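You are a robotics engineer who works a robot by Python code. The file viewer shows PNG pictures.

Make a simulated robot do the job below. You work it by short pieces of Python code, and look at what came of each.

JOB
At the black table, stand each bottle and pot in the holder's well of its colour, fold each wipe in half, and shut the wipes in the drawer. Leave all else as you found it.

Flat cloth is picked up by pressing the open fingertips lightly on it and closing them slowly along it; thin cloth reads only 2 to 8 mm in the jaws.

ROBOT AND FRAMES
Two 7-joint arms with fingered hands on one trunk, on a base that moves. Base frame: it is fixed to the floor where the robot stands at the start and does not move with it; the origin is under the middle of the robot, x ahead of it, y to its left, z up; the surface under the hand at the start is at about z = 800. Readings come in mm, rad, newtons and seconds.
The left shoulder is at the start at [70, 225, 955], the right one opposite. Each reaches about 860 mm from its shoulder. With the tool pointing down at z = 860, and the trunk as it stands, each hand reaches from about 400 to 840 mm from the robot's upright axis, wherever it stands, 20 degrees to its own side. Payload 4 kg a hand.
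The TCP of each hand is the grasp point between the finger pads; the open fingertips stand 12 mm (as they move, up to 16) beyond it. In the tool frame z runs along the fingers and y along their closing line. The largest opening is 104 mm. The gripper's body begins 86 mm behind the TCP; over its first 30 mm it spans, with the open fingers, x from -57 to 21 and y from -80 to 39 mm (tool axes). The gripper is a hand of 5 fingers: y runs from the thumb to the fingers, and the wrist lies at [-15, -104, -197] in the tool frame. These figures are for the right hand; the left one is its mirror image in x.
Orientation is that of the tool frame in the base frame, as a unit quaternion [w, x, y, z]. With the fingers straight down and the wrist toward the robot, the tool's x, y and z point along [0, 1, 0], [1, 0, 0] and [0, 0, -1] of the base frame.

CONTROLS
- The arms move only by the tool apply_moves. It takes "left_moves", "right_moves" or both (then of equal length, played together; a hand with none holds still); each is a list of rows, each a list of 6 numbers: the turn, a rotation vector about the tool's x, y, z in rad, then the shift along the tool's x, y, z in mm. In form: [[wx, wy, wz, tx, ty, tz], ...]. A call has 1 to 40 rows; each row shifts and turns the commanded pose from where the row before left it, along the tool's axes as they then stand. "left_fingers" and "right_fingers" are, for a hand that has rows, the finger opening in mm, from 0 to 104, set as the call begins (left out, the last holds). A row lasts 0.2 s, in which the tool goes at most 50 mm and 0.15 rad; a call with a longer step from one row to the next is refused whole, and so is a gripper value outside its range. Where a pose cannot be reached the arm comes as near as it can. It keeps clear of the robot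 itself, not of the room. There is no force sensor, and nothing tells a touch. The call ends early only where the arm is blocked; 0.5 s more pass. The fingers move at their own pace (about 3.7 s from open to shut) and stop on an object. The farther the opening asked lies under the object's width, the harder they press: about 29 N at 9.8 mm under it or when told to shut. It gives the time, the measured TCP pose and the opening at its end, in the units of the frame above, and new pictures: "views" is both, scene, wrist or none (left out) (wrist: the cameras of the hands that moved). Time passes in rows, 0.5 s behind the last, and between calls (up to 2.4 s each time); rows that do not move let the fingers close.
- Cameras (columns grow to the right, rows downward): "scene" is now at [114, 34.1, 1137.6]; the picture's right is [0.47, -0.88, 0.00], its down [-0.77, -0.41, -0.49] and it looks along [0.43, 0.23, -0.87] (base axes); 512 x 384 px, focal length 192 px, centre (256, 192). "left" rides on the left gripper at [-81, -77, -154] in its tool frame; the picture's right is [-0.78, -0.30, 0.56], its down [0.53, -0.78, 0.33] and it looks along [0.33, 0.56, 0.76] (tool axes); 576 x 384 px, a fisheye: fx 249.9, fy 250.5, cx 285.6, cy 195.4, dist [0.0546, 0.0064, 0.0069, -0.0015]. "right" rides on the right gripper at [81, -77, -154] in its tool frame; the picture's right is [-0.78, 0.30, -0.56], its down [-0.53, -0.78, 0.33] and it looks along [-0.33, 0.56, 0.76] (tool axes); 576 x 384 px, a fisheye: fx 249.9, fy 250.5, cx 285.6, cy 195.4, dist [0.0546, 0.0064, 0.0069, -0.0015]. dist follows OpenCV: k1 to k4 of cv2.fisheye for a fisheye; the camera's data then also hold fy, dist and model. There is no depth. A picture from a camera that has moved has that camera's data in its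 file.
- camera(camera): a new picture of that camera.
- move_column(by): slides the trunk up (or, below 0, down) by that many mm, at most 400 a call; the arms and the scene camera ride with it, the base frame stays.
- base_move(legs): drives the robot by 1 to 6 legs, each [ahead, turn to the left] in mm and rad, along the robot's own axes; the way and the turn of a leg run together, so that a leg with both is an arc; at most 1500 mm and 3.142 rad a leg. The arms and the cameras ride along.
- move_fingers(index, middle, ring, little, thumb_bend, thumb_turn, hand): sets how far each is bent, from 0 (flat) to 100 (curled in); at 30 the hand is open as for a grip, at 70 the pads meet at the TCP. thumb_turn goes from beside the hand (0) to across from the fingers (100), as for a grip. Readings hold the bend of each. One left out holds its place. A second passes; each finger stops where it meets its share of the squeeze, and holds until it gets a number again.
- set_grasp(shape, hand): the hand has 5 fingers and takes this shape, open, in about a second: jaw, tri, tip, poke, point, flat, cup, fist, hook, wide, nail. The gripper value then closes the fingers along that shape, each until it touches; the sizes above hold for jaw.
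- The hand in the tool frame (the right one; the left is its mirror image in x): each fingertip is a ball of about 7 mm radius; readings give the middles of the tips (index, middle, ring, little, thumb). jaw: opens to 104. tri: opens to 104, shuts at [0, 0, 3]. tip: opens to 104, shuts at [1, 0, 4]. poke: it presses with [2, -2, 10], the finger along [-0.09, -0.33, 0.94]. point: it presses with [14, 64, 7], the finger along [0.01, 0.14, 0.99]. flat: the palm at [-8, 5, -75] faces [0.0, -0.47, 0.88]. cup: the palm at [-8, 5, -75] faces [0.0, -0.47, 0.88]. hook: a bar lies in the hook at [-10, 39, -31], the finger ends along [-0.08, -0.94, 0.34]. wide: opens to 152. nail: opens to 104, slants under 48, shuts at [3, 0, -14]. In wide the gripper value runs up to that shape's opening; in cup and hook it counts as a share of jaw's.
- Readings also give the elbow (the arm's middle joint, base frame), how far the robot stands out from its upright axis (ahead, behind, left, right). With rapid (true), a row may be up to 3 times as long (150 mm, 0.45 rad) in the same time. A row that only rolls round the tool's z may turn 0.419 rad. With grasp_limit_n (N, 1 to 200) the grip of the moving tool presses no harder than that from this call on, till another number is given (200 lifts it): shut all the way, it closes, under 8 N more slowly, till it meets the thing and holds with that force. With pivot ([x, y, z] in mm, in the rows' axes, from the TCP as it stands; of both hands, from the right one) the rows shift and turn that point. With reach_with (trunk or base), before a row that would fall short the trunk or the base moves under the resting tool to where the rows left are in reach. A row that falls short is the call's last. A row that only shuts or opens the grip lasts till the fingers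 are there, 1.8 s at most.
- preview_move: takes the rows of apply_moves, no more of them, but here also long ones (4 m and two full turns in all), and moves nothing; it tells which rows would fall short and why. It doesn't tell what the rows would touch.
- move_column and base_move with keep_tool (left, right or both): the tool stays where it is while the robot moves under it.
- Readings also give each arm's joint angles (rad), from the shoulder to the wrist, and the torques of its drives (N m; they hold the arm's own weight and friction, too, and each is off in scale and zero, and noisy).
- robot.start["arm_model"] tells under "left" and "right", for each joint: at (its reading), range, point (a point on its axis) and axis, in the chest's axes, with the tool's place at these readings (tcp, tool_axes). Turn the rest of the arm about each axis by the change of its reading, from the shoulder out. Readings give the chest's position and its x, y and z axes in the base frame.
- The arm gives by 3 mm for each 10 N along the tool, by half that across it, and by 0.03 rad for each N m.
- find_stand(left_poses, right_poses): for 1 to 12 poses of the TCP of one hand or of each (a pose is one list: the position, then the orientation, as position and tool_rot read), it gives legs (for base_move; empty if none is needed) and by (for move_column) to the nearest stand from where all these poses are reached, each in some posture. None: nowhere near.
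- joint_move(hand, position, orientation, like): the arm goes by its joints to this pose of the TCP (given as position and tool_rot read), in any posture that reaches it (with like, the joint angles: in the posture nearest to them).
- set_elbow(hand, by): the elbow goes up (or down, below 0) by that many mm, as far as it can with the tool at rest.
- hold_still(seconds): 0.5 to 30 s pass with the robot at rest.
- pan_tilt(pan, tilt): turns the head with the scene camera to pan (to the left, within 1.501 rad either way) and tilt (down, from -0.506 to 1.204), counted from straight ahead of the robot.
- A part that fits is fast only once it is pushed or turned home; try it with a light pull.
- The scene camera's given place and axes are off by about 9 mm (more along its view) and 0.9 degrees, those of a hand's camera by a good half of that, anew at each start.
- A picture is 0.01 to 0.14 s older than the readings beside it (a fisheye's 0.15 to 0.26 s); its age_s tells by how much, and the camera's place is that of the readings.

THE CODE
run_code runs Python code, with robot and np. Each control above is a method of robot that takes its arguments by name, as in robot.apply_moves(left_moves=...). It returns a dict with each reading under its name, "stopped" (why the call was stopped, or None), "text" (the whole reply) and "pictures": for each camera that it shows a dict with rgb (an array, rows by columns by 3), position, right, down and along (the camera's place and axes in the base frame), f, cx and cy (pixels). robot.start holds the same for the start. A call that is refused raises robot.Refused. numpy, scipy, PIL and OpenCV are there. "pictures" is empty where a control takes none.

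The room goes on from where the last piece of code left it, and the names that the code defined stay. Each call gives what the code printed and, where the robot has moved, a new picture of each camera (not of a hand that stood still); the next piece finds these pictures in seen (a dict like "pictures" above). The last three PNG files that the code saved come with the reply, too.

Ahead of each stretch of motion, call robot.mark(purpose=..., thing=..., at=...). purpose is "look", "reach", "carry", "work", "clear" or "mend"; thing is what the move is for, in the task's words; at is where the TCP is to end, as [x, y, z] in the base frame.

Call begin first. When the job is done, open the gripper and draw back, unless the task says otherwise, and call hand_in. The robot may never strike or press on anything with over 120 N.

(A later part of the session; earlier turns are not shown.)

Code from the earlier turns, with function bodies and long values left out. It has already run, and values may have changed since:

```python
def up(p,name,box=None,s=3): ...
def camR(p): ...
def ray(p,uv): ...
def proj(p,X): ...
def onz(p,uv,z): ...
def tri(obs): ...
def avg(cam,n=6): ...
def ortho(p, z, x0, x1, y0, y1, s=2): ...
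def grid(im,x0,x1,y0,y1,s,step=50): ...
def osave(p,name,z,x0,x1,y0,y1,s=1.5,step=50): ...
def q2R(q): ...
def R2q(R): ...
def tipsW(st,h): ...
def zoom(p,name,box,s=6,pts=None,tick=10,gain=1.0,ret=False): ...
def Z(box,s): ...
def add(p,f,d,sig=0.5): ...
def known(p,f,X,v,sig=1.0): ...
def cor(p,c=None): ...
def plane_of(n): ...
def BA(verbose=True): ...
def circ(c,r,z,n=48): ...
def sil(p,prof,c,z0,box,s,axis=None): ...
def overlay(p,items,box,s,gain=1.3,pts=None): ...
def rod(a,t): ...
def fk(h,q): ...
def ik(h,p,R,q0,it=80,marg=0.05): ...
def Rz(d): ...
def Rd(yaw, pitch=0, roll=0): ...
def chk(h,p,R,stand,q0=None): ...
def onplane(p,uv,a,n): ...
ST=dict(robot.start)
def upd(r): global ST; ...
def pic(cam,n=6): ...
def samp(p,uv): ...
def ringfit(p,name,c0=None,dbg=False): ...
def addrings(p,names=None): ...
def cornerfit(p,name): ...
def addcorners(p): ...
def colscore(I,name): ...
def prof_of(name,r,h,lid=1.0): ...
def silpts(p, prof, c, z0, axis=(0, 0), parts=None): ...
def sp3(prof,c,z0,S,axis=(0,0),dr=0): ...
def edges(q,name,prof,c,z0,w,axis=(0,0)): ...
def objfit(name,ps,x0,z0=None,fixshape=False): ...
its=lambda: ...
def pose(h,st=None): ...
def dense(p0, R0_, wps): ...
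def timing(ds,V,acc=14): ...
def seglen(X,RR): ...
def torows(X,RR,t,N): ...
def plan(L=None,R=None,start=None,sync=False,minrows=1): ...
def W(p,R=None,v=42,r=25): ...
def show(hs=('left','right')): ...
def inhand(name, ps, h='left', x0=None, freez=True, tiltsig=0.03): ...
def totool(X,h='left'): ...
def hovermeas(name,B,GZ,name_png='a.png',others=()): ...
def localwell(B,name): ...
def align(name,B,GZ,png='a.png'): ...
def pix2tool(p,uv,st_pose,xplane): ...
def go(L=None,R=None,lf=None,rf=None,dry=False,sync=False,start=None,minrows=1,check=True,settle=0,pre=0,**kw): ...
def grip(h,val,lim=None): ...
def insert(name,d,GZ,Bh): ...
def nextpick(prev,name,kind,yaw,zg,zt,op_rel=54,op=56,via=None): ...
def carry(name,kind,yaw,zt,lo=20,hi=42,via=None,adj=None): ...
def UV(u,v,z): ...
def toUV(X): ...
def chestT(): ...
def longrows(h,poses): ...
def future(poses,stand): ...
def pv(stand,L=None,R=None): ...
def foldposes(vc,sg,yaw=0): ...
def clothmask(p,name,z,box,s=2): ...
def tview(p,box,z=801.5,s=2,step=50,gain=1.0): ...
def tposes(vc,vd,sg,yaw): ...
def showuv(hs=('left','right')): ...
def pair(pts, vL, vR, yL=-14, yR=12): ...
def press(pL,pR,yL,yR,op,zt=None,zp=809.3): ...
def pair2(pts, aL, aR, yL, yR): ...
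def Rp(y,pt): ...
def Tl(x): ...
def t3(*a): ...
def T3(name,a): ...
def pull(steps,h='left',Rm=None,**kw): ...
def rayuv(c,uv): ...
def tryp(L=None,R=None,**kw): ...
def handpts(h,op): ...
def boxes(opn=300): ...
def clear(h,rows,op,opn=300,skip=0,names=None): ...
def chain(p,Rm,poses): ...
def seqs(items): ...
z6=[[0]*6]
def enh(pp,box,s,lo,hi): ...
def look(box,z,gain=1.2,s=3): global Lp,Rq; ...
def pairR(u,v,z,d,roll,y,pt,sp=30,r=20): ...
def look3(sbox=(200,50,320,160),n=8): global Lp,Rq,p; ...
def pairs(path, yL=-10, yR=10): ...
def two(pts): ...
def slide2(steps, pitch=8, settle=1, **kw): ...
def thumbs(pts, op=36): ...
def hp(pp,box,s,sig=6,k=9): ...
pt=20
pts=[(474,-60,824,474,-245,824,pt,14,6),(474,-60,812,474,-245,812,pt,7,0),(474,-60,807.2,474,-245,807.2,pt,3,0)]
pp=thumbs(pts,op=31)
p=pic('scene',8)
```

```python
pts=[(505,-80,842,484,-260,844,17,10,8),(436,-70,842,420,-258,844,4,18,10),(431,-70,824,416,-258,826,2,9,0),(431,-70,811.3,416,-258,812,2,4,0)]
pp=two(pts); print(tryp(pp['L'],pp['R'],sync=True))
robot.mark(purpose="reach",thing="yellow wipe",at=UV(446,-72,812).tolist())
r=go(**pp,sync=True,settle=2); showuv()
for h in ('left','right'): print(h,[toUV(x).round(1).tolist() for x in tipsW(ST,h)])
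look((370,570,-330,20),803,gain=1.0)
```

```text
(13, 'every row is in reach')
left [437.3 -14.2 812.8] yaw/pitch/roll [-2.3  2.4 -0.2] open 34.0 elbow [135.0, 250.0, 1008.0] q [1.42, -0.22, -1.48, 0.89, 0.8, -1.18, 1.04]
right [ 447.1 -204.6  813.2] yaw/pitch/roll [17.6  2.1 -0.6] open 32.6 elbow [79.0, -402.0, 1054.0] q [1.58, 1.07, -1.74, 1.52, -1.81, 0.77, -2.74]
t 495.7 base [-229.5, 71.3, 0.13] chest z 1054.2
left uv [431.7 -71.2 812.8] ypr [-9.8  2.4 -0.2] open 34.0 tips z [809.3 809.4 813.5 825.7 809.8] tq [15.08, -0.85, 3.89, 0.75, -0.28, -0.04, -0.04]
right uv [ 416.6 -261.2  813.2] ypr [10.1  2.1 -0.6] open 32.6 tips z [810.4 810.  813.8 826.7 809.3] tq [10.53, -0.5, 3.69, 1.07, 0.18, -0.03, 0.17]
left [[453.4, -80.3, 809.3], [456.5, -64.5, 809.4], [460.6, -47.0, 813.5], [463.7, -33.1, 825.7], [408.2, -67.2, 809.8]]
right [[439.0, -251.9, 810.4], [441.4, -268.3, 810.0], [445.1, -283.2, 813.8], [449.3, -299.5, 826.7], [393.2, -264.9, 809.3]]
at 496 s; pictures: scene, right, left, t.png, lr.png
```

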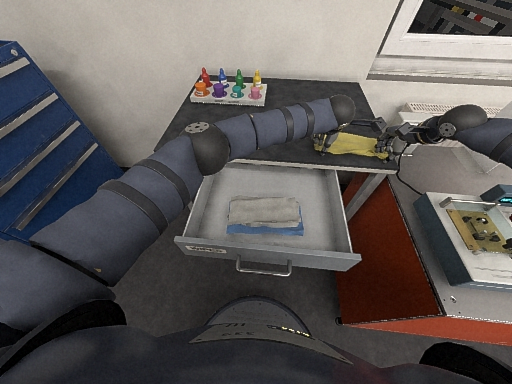

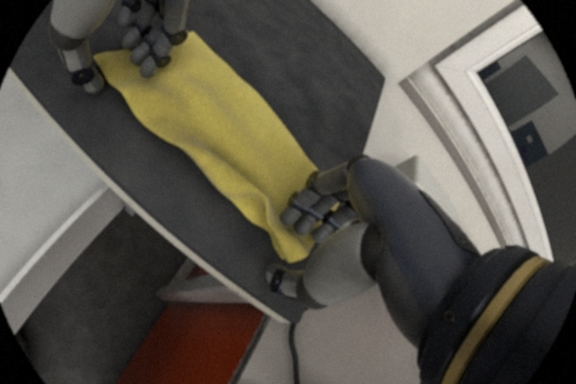

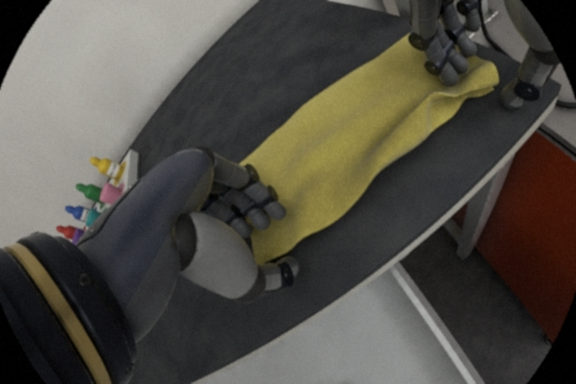

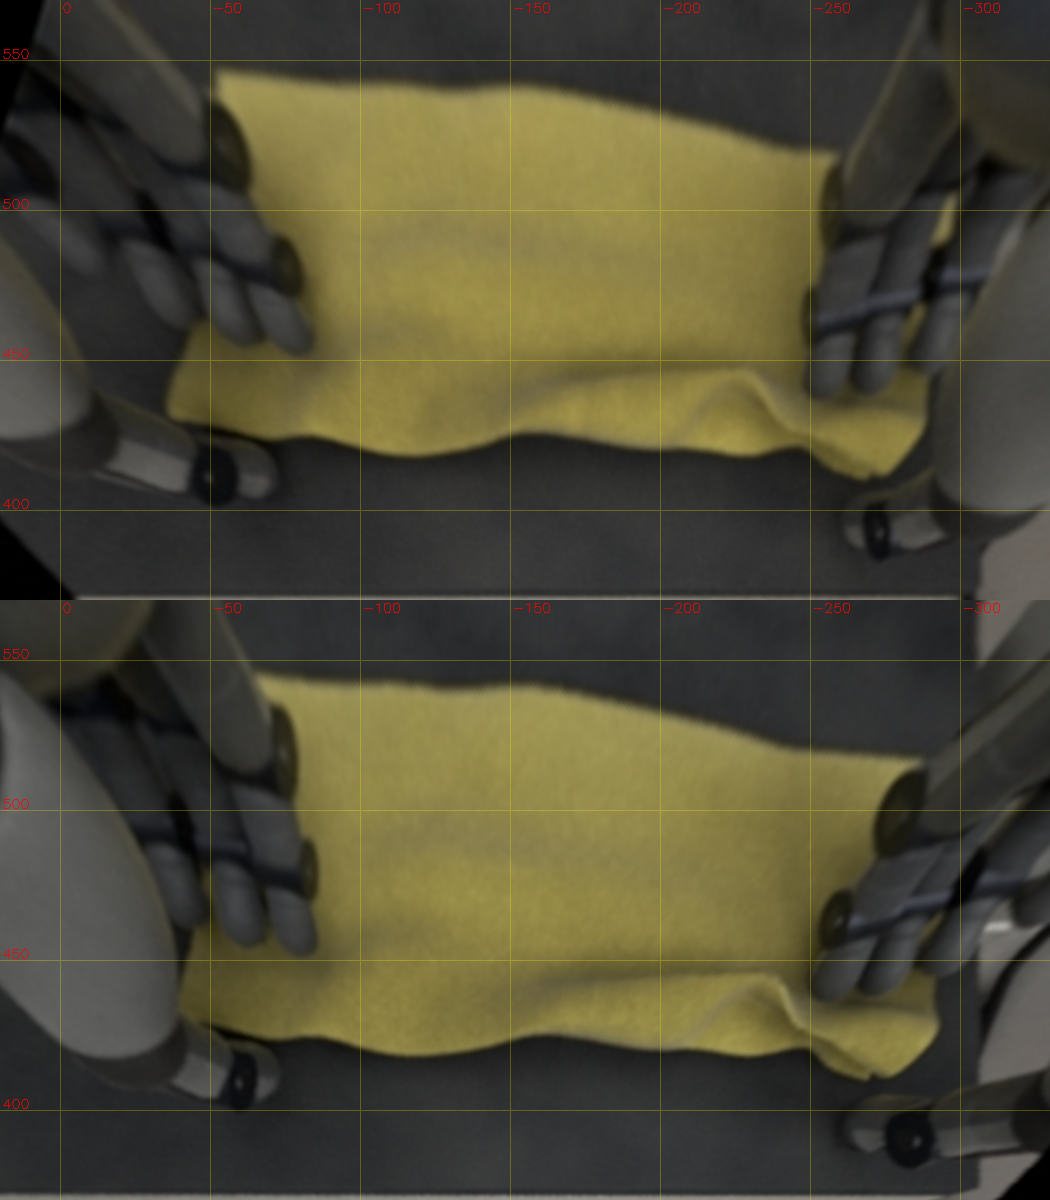

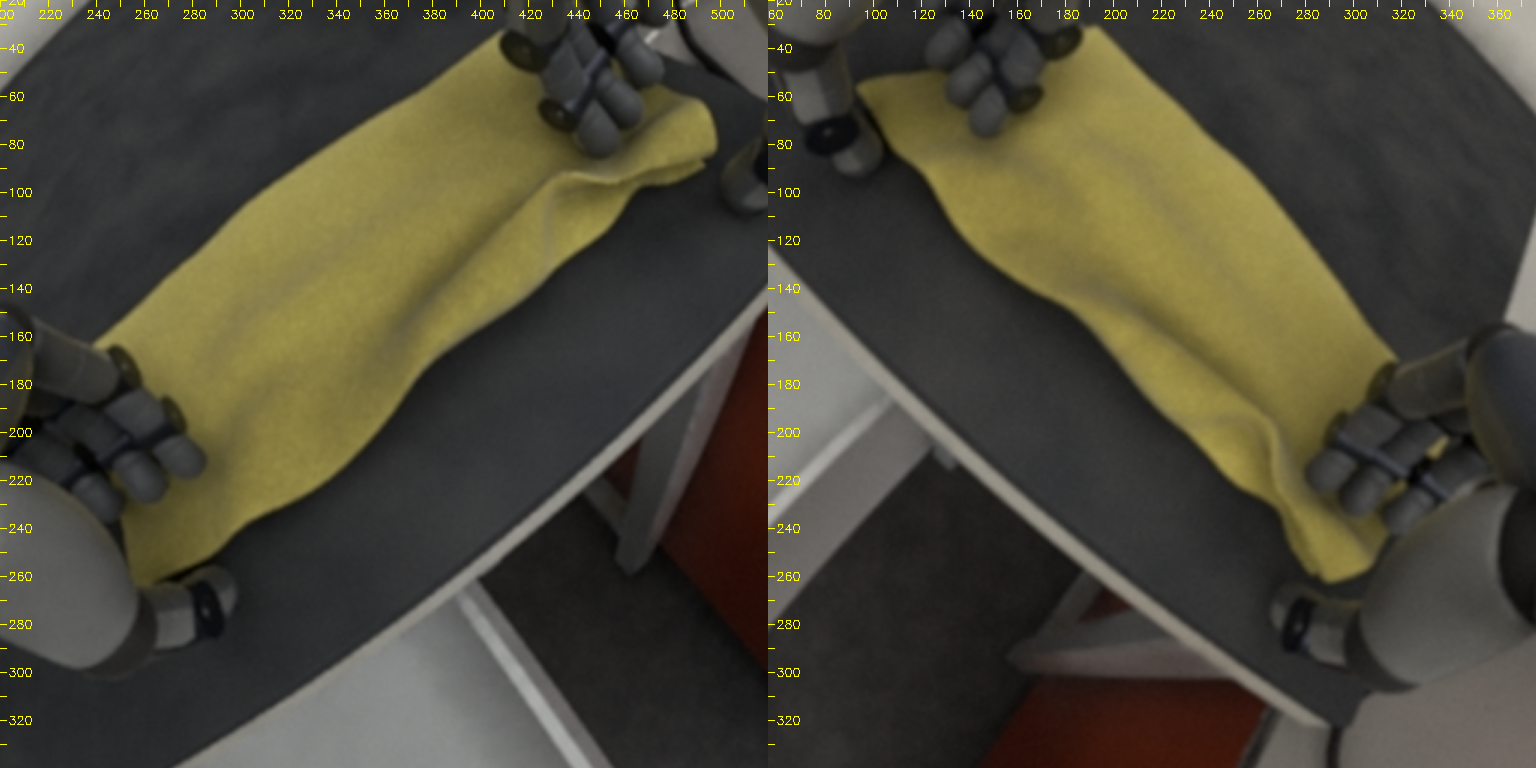

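```python
rows=[[0,0,0,0,2.7,0]]*6+z6*3
r=upd(robot.apply_moves(left_moves=rows,right_moves=rows,left_fingers=0,right_fingers=0,grasp_limit_n=20)); showuv()
print(ST['right_fingertips'],ST['left_fingertips'])
look((370,570,-330,20),803,gain=1.0)
```

```text
left uv [446.6 -74.8 814.6] ypr [-10.1   2.3   0.2] open 0.0 tips z [811.3 810.8 814.4 826.1 809.4] tq [14.37, -0.2, 2.99, -0.16, -0.27, -0.61, -0.11]
right uv [ 431.2 -256.5  813.9] ypr [10.2  2.1 -0.5] open 0.0 tips z [810.  809.7 813.2 826.5 809.9] tq [12.56, 0.19, 4.6, -1.02, -0.6, -0.47, 0.03]
[[2.5, 3.8, 4.0], [-12.1, 1.4, 4.4], [-27.4, -1.5, 0.9], [-43.1, 0.5, -12.2], [-1.0, -11.0, 3.6]] [[-5.8, 3.6, 3.4], [11.9, 3.4, 4.0], [27.8, -0.1, 0.3], [43.2, 1.4, -11.3], [1.6, -10.2, 4.8]]
at 498 s; pictures: scene, right, left, t.png, lr.png
```

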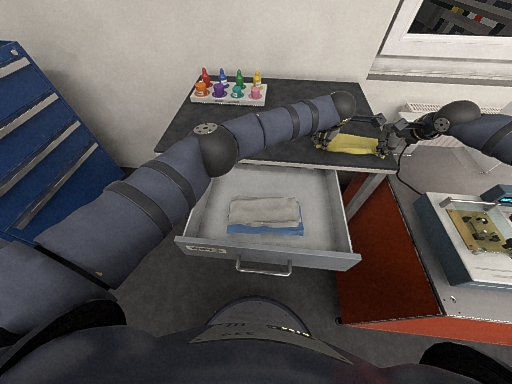

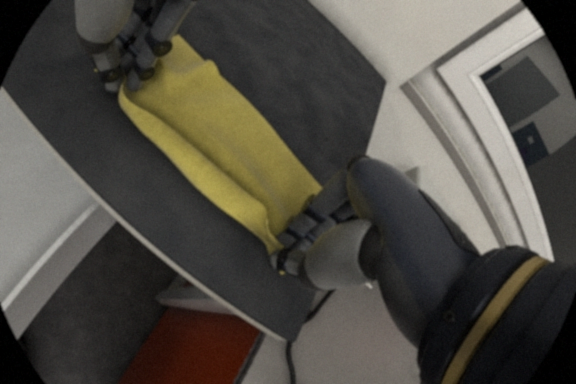

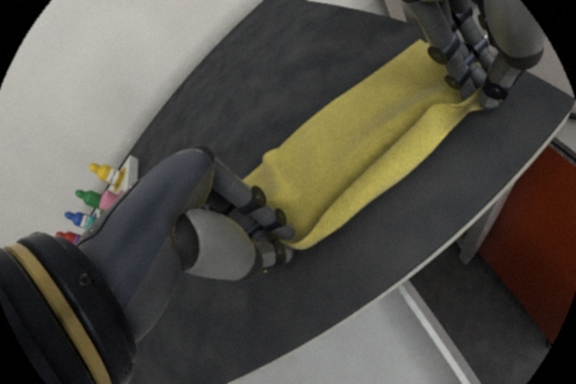

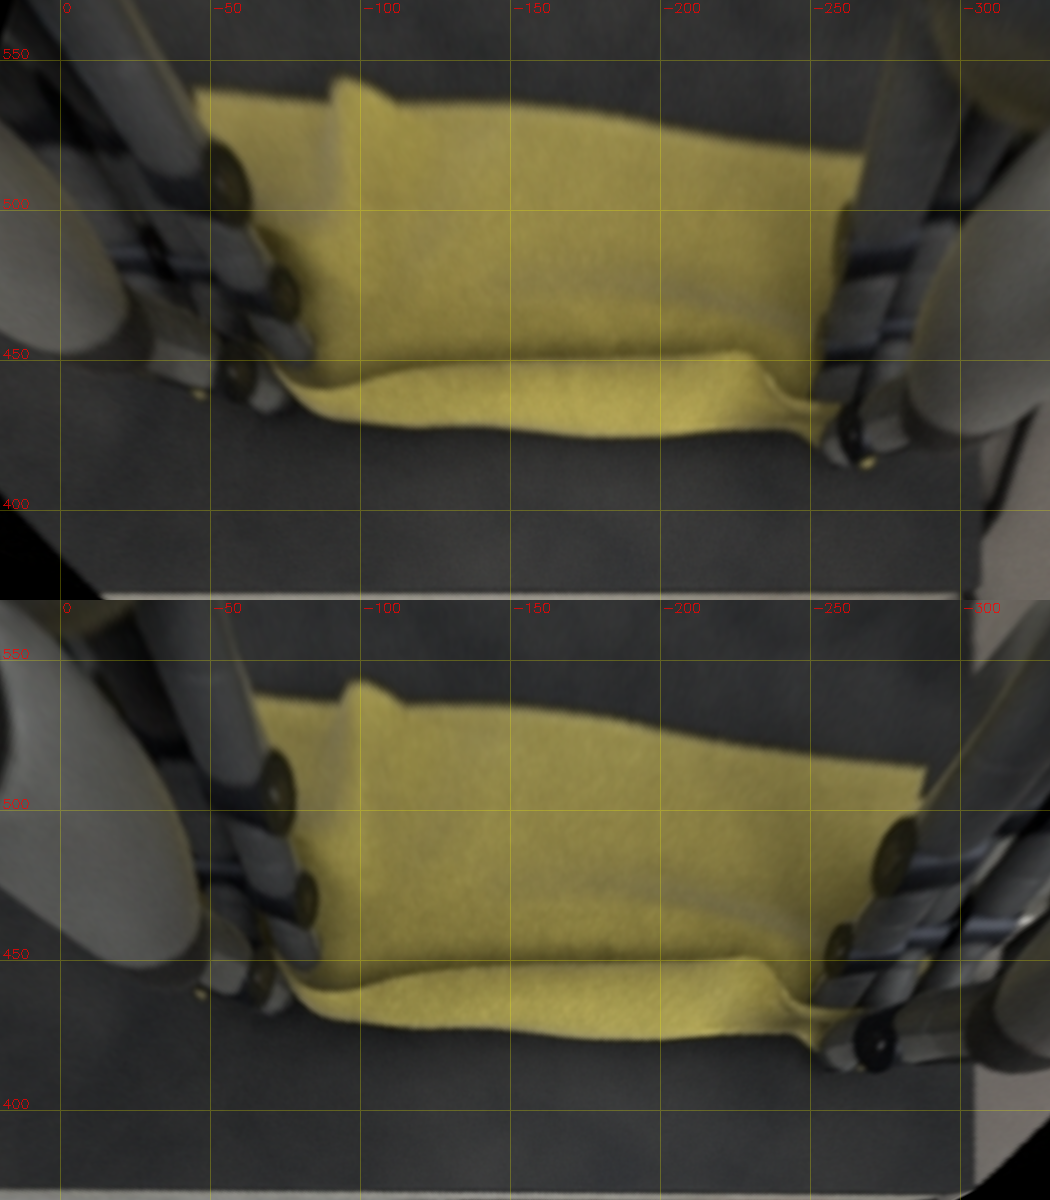

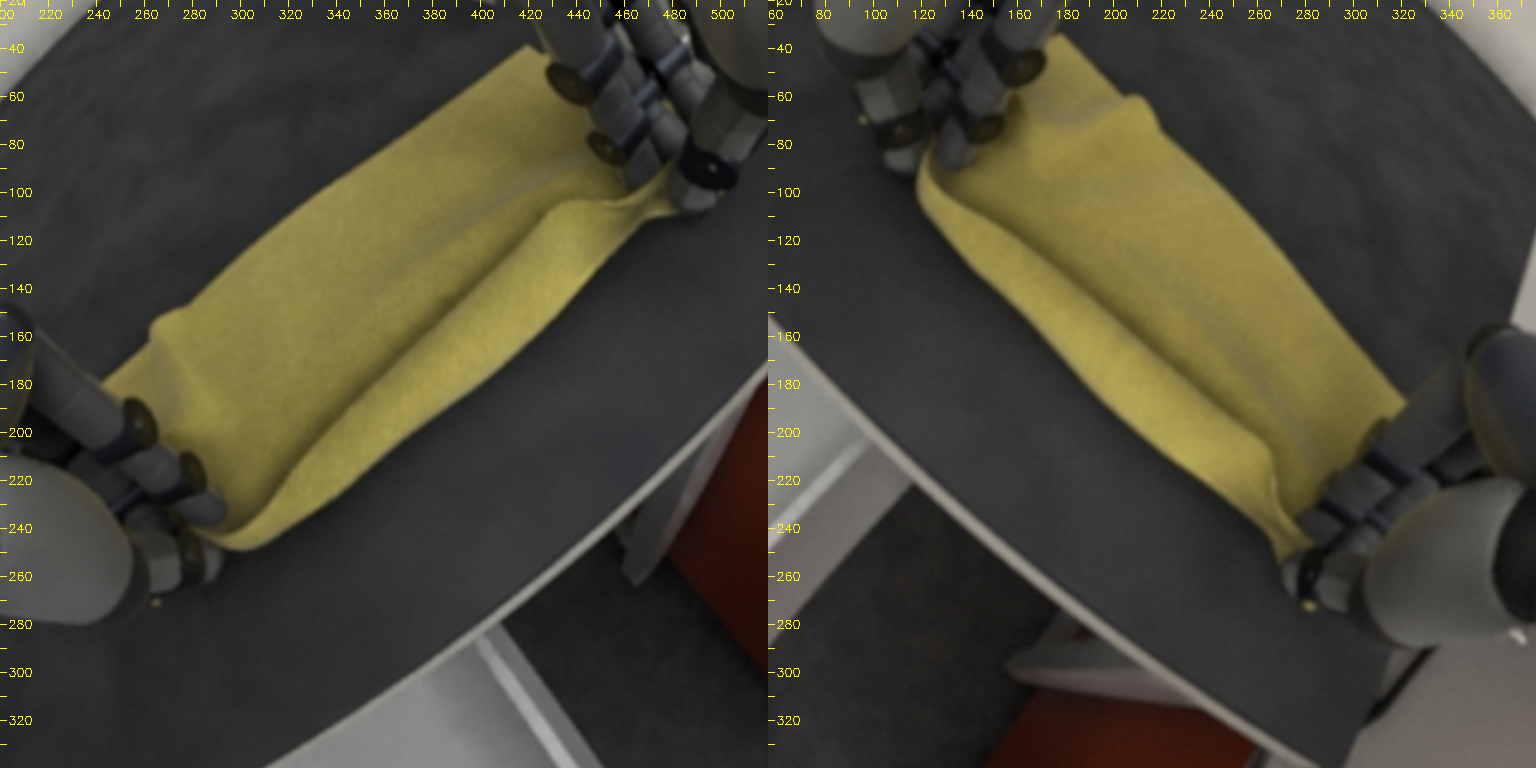

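```python
path=[(452,-73,438,-257,842,3,9,8),(470,-60,462,-245,912,6,18,30),(450,40,448,-145,935,8,32,50),(370,205,370,19,925,10,32,40),(335,222,335,36,880,12,18,0)]
pp=pairs(path,yL=-11,yR=11); print(tryp(pp['L'],pp['R'],sync=True))
lay=[(322,222,322,36,800,12,16,20),(292,222,292,36,760,11,14,20),(255,222,255,36,724,9,12,15),(222,222,222,36,708,6,9,0)]
pp2=pairs(path+lay,yL=-11,yR=11); print(tryp(pp2['L'],pp2['R'],sync=True))
pl=plan(pp2['L'],pp2['R'],None,True,1)
for h in pl: print(clear(h,pl[h][0],0,skip=4))
```

```text
(21, 'every row is in reach')
(38, 'every row is in reach')
{'floor': (23.2, 37, [-0.0, -8.0, 3.0]), 'table': (17.5, 25, [43.0, 35.0, -14.0])}
{'floor': (23.2, 37, [0.0, -8.0, 3.0]), 'table': (17.5, 25, [-43.0, 35.0, -14.0])}
at 498 s; pictures: scene
```

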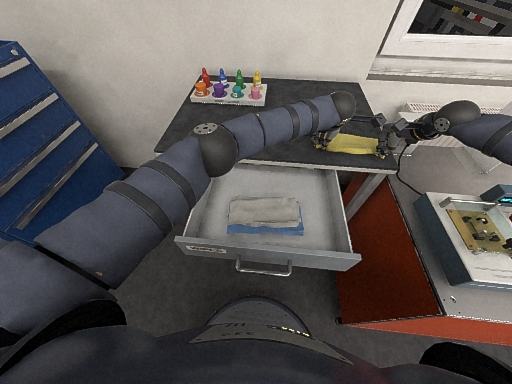

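```python
robot.mark(purpose="carry",thing="yellow wipe",at=UV(222,222,708).tolist())
r=go(**pp,sync=True,settle=2); showuv(); print(ST['right_fingertips'],ST['left_fingertips'])
look3((200,120,330,220),n=6)
```

```text
left [303.5 264.7 874.3] yaw/pitch/roll [-3.5 11.5  2.2] open 0.0 elbow [18.0, 556.0, 1030.0] q [1.47, 0.82, -1.47, 2.11, 0.74, -1.29, 1.18]
right [328.9  78.9 875.4] yaw/pitch/roll [18.5 11.4 -2.3] open 0.0 elbow [169.0, -279.0, 1090.0] q [1.71, 0.6, -1.75, 2.03, -2.36, 1.25, -1.72]
t 502.9 base [-229.5, 71.3, 0.132] chest z 1053.3
left uv [335.5 222.8 874.3] ypr [-11.   11.5   2.2] open 0.0 tips z [870.4 871.6 875.  887.3 869. ] tq [15.0, 0.15, 7.55, -0.2, -0.92, 0.04, -0.02]
right uv [336.4  35.3 875.4] ypr [11.  11.4 -2.3] open 0.0 tips z [872.2 871.8 875.3 889.1 869.7] tq [15.8, -0.44, 6.21, -0.58, -0.77, 0.06, 0.03]
[[2.4, 5.7, 4.3], [-12.1, 1.4, 4.4], [-27.4, -1.5, 0.9], [-43.1, 0.5, -12.2], [-1.0, -11.0, 3.6]] [[-5.8, 3.6, 4.5], [11.4, 3.6, 3.9], [27.8, -0.1, 0.3], [43.2, 1.4, -11.3], [2.1, -9.1, 3.6]]
at 503 s; pictures: scene, right, left, lr.png, s.png
```

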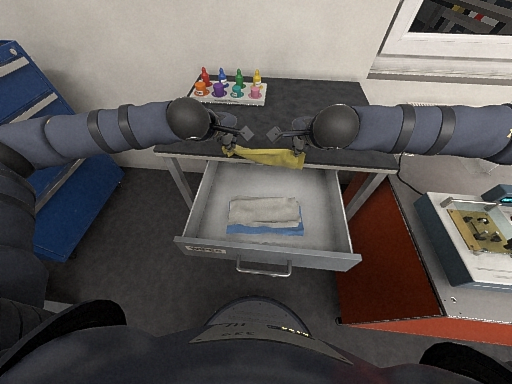

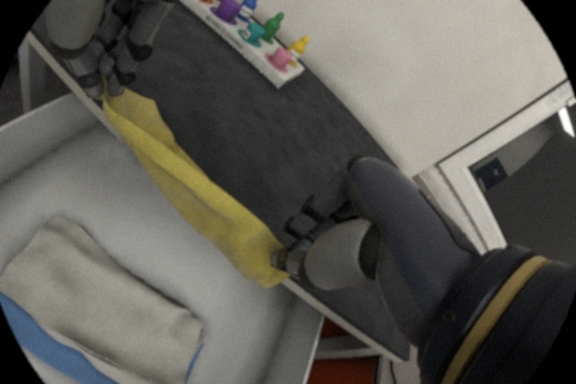

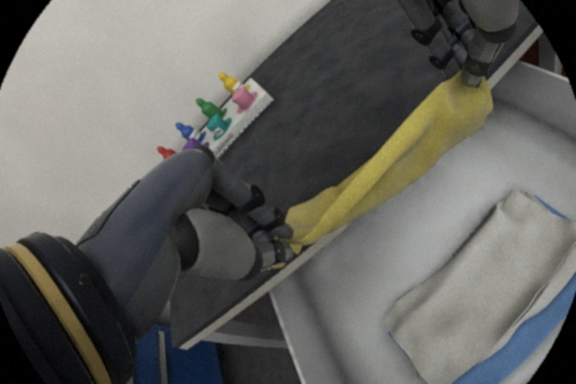

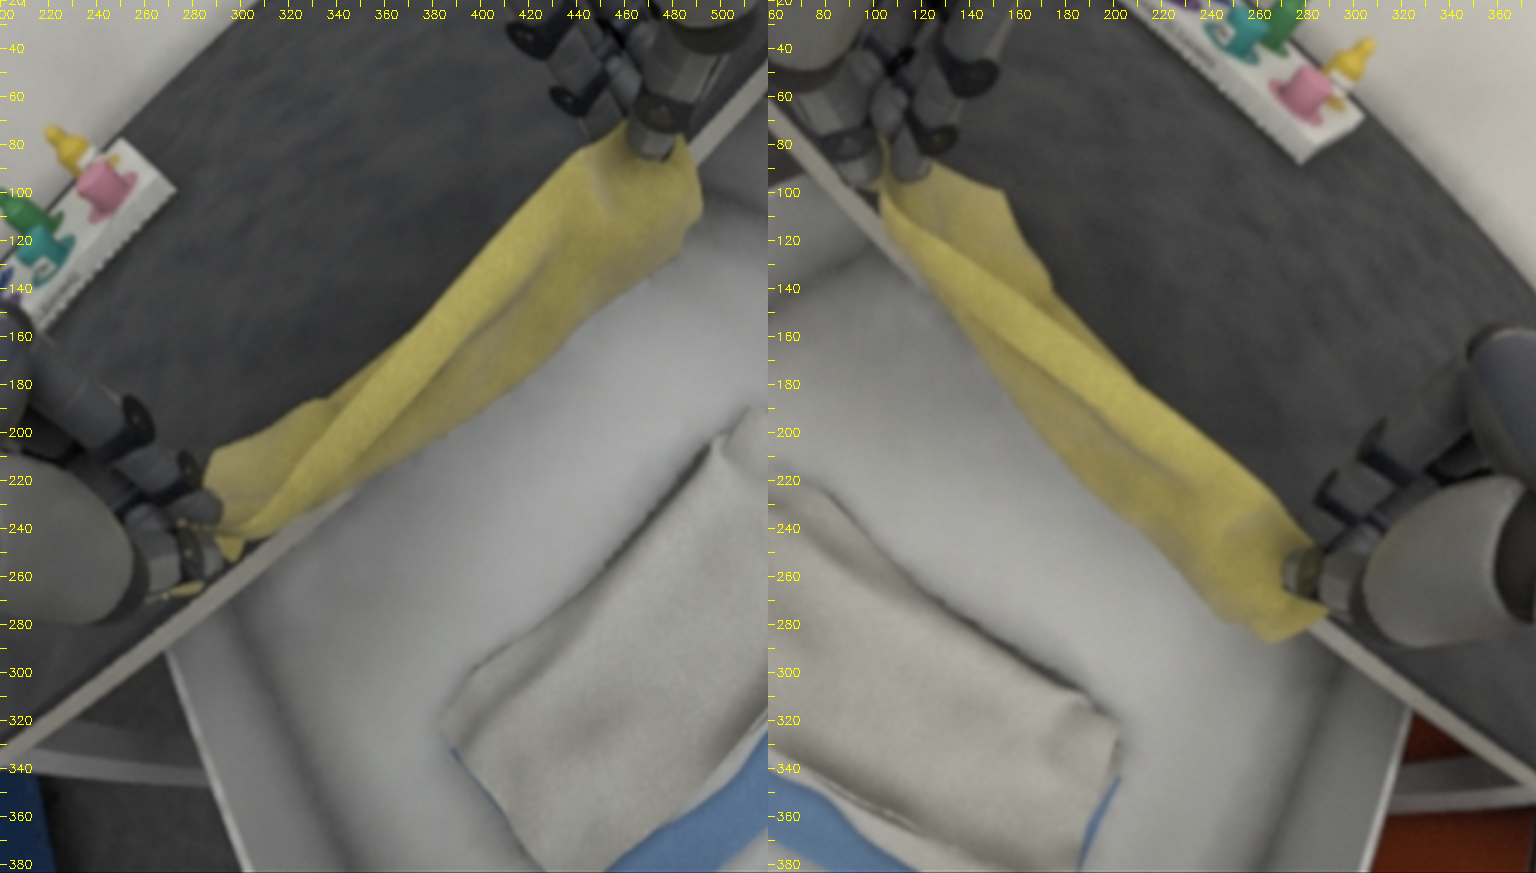

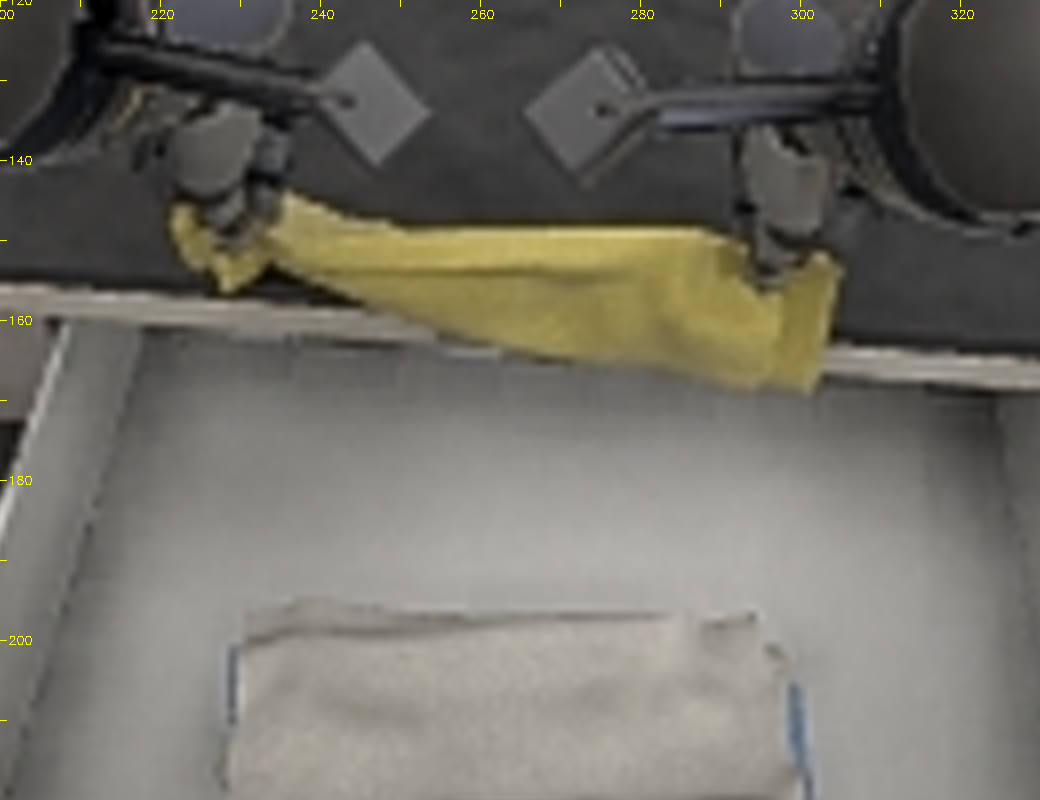

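```python
pp=pairs(lay,yL=-11,yR=11); print(tryp(pp['L'],pp['R'],sync=True))
pl=plan(pp['L'],pp['R'],None,True,1)
cl=[clear(h,pl[h][0],0) for h in pl]; print(cl)
assert min(v[0] for c in cl for v in c.values())>10
r=go(**pp,sync=True,settle=2); showuv(); print(ST['right_fingertips'],ST['left_fingertips'])
look((140,390,-60,330),683,gain=1.1)
p=pic('scene',8); zoom(p,'s.png',(200,165,320,245),s=10,gain=1.0)
```

```text
(18, 'every row is in reach')
[{'floor': (23.2, 17, [-0.0, -8.0, 3.0]), 'table': (16.8, 5, [43.0, 35.0, -14.0])}, {'floor': (23.2, 17, [0.0, -8.0, 3.0]), 'table': (16.8, 5, [-43.0, 35.0, -14.0])}]
left [191.5 249.2 707.3] yaw/pitch/roll [-3.6  6.   1. ] open 0.0 elbow [-20.0, 562.0, 946.0] q [1.09, 0.87, -1.67, 2.28, 0.27, -1.28, 1.44]
right [216.3  64.  707. ] yaw/pitch/roll [18.8  6.3 -1. ] open 0.0 elbow [166.0, -276.0, 988.0] q [1.36, 0.58, -1.96, 2.2, -2.8, 1.35, -1.42]
t 507.0 base [-229.5, 71.3, 0.132] chest z 1054.3
left uv [222.4 222.1 707.3] ypr [-11.1   6.    1. ] open 0.0 tips z [703.1 704.  707.5 719.4 702.8] tq [11.6, 2.64, 5.88, 2.47, -0.76, 0.0, -0.04]
right uv [222.8  35.2 707. ] ypr [11.3  6.3 -1. ] open 0.0 tips z [703.3 703.  706.4 719.9 702.2] tq [13.7, 0.24, 5.22, 2.35, -0.59, 0.23, 0.09]
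[[2.4, 5.7, 4.3], [-12.1, 1.4, 4.4], [-27.4, -1.5, 0.9], [-43.1, 0.5, -12.2], [-1.0, -11.0, 3.6]] [[-5.8, 3.6, 4.5], [11.4, 3.6, 3.9], [27.8, -0.1, 0.3], [43.2, 1.4, -11.3], [2.1, -9.1, 3.6]]
at 507 s; pictures: scene, right, left, t.png, lr.png, s.png
```

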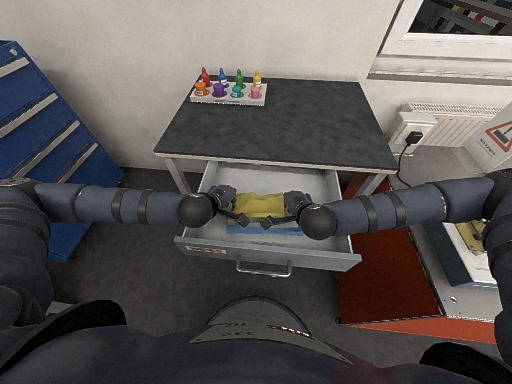

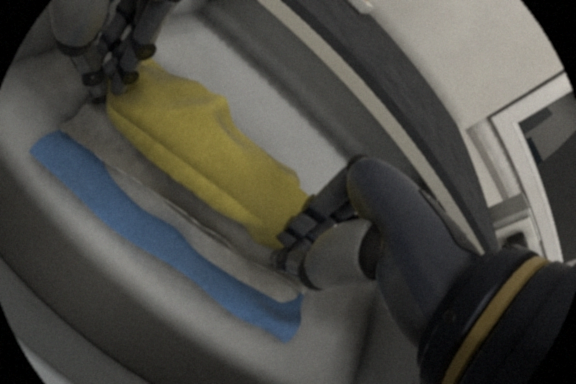

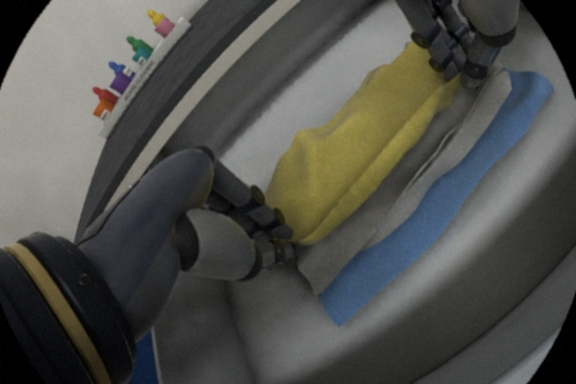

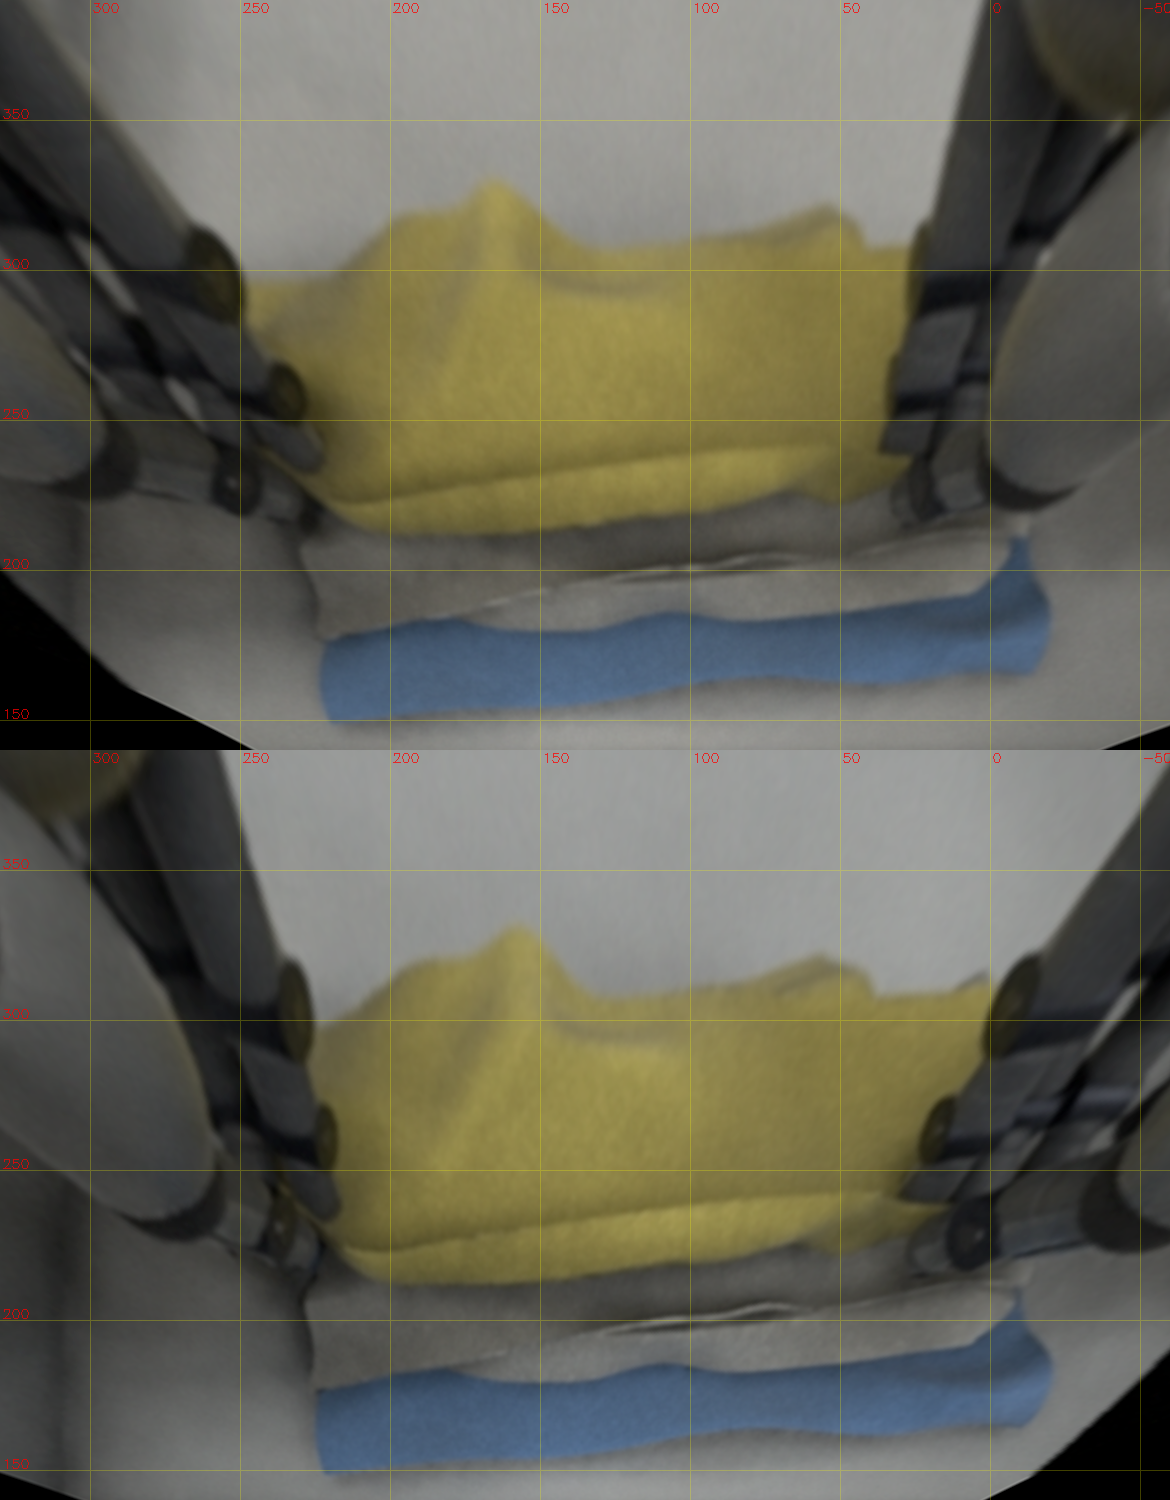

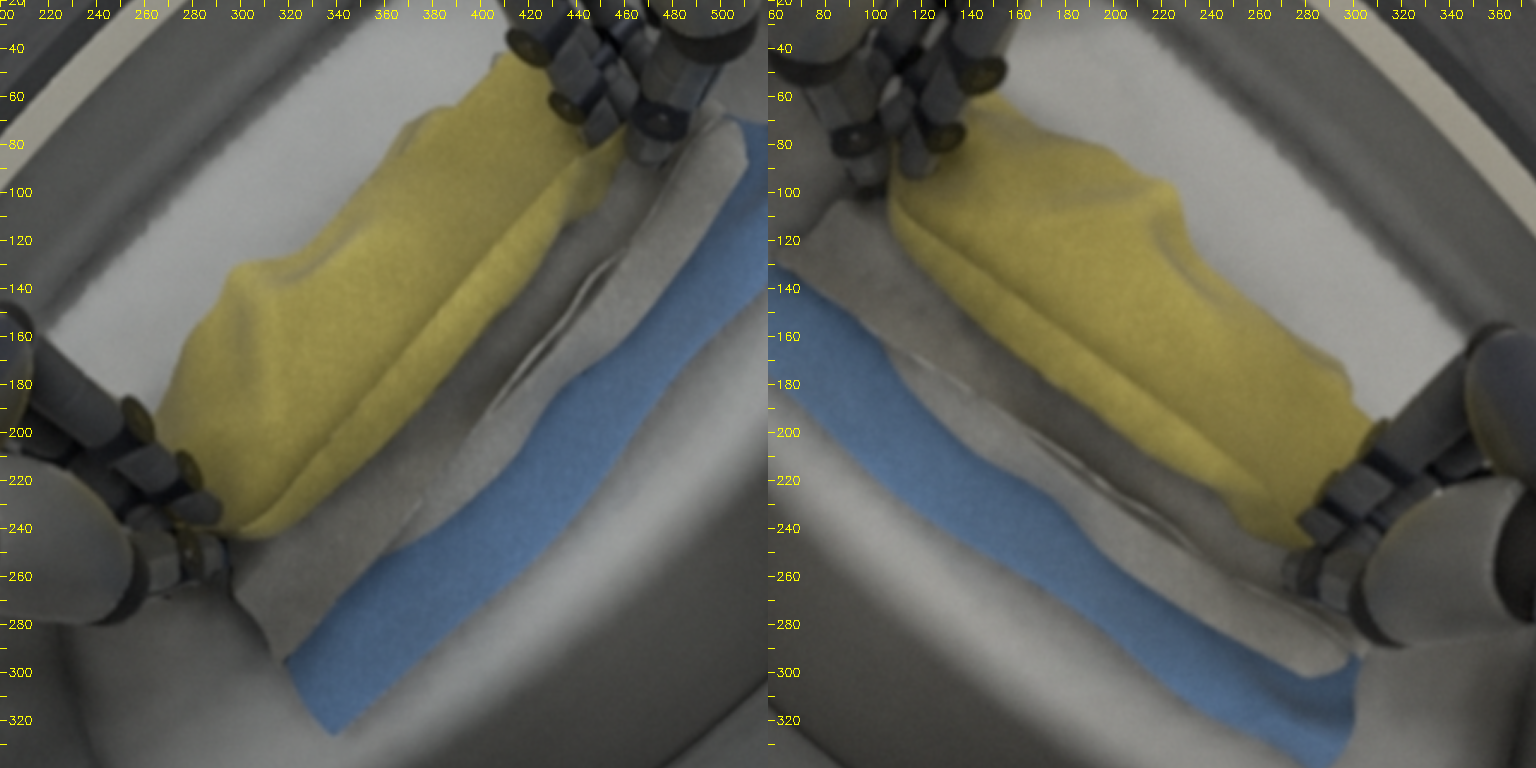

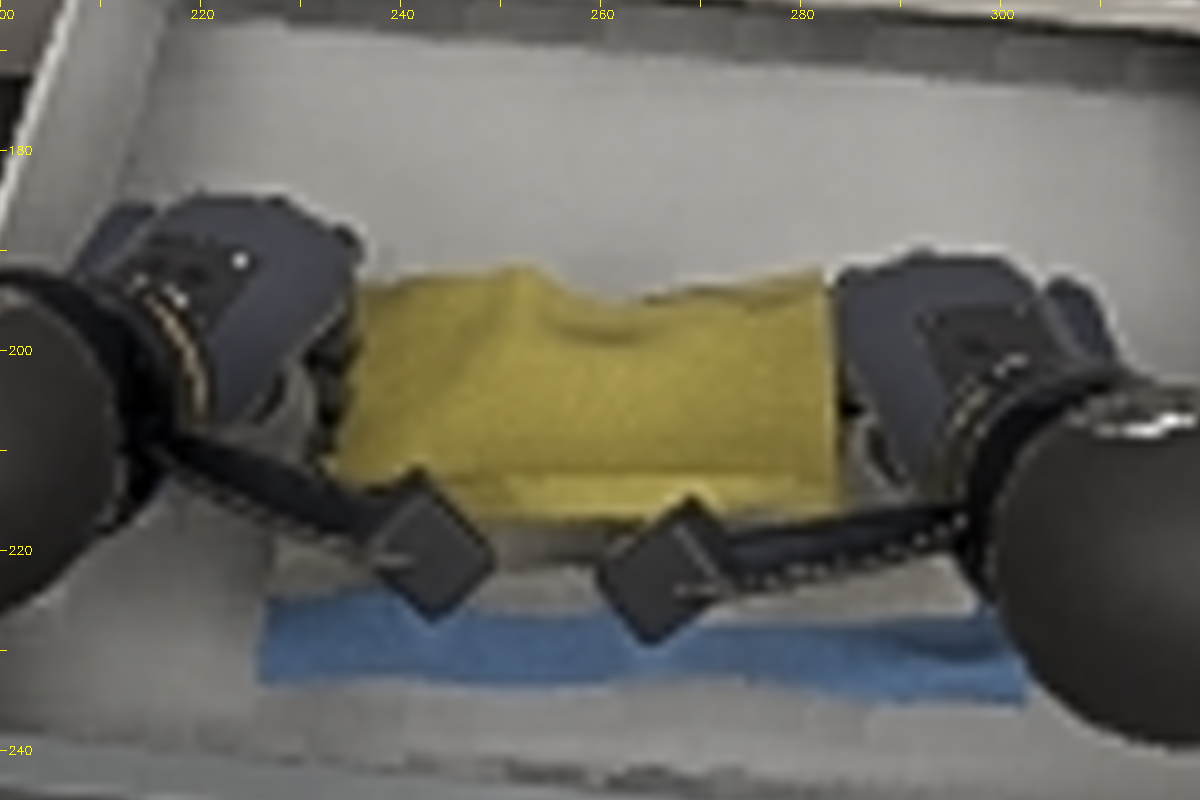

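```python
path=[(206,224,206,33,707,2,3.5,3),(194,225,194,32,709,-1,4,4),(198,224,198,33,738,0,9,8),(232,222,232,36,765,2,13,0)]
pp=pairs(path,yL=-11,yR=11); print(tryp(pp['L'],pp['R'],sync=True))
pl=plan(pp['L'],pp['R'],None,True,1)
cl=[clear(h,pl[h][0],32) for h in pl]; print(cl)
assert min(v[0] for c in cl for v in c.values())>10
robot.mark(purpose="clear",thing="yellow wipe",at=UV(232,222,765).tolist())
r=go(**pp,sync=True,settle=2,lf=32,rf=32); showuv()
look((140,390,-60,330),690,gain=1.1)
p=pic('scene',8); zoom(p,'s.png',(200,165,320,245),s=10,gain=1.0)
```

```text
(19, 'every row is in reach')
[{'floor': (21.0, 0, [-0.0, -24.0, 3.0])}, {'floor': (20.6, 0, [0.0, -24.0, 3.0])}]
left [200.8 249.9 765.4] yaw/pitch/roll [-3.5  1.7  0.5] open 30.2 elbow [-6.0, 564.0, 979.0] q [1.24, 0.87, -1.57, 2.31, 0.58, -1.35, 1.34]
right [225.   66.  765.2] yaw/pitch/roll [18.2  1.8 -0.5] open 33.5 elbow [170.0, -281.0, 1028.0] q [1.5, 0.6, -1.84, 2.23, -2.5, 1.35, -1.52]
t 511.3 base [-229.5, 71.3, 0.132] chest z 1053.4
left uv [231.7 221.6 765.4] ypr [-11.    1.7   0.5] open 30.2 tips z [762.4 762.7 765.9 778.7 762.6] tq [12.39, 0.85, 6.52, 1.79, -0.97, 0.25, 0.02]
right uv [231.7  36.1 765.2] ypr [10.7  1.8 -0.5] open 33.5 tips z [761.9 762.1 766.7 778.2 761.6] tq [13.73, 0.45, 4.94, 1.72, -0.81, 0.03, 0.17]
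at 511 s; pictures: scene, right, left, t.png, lr.png, s.png
```

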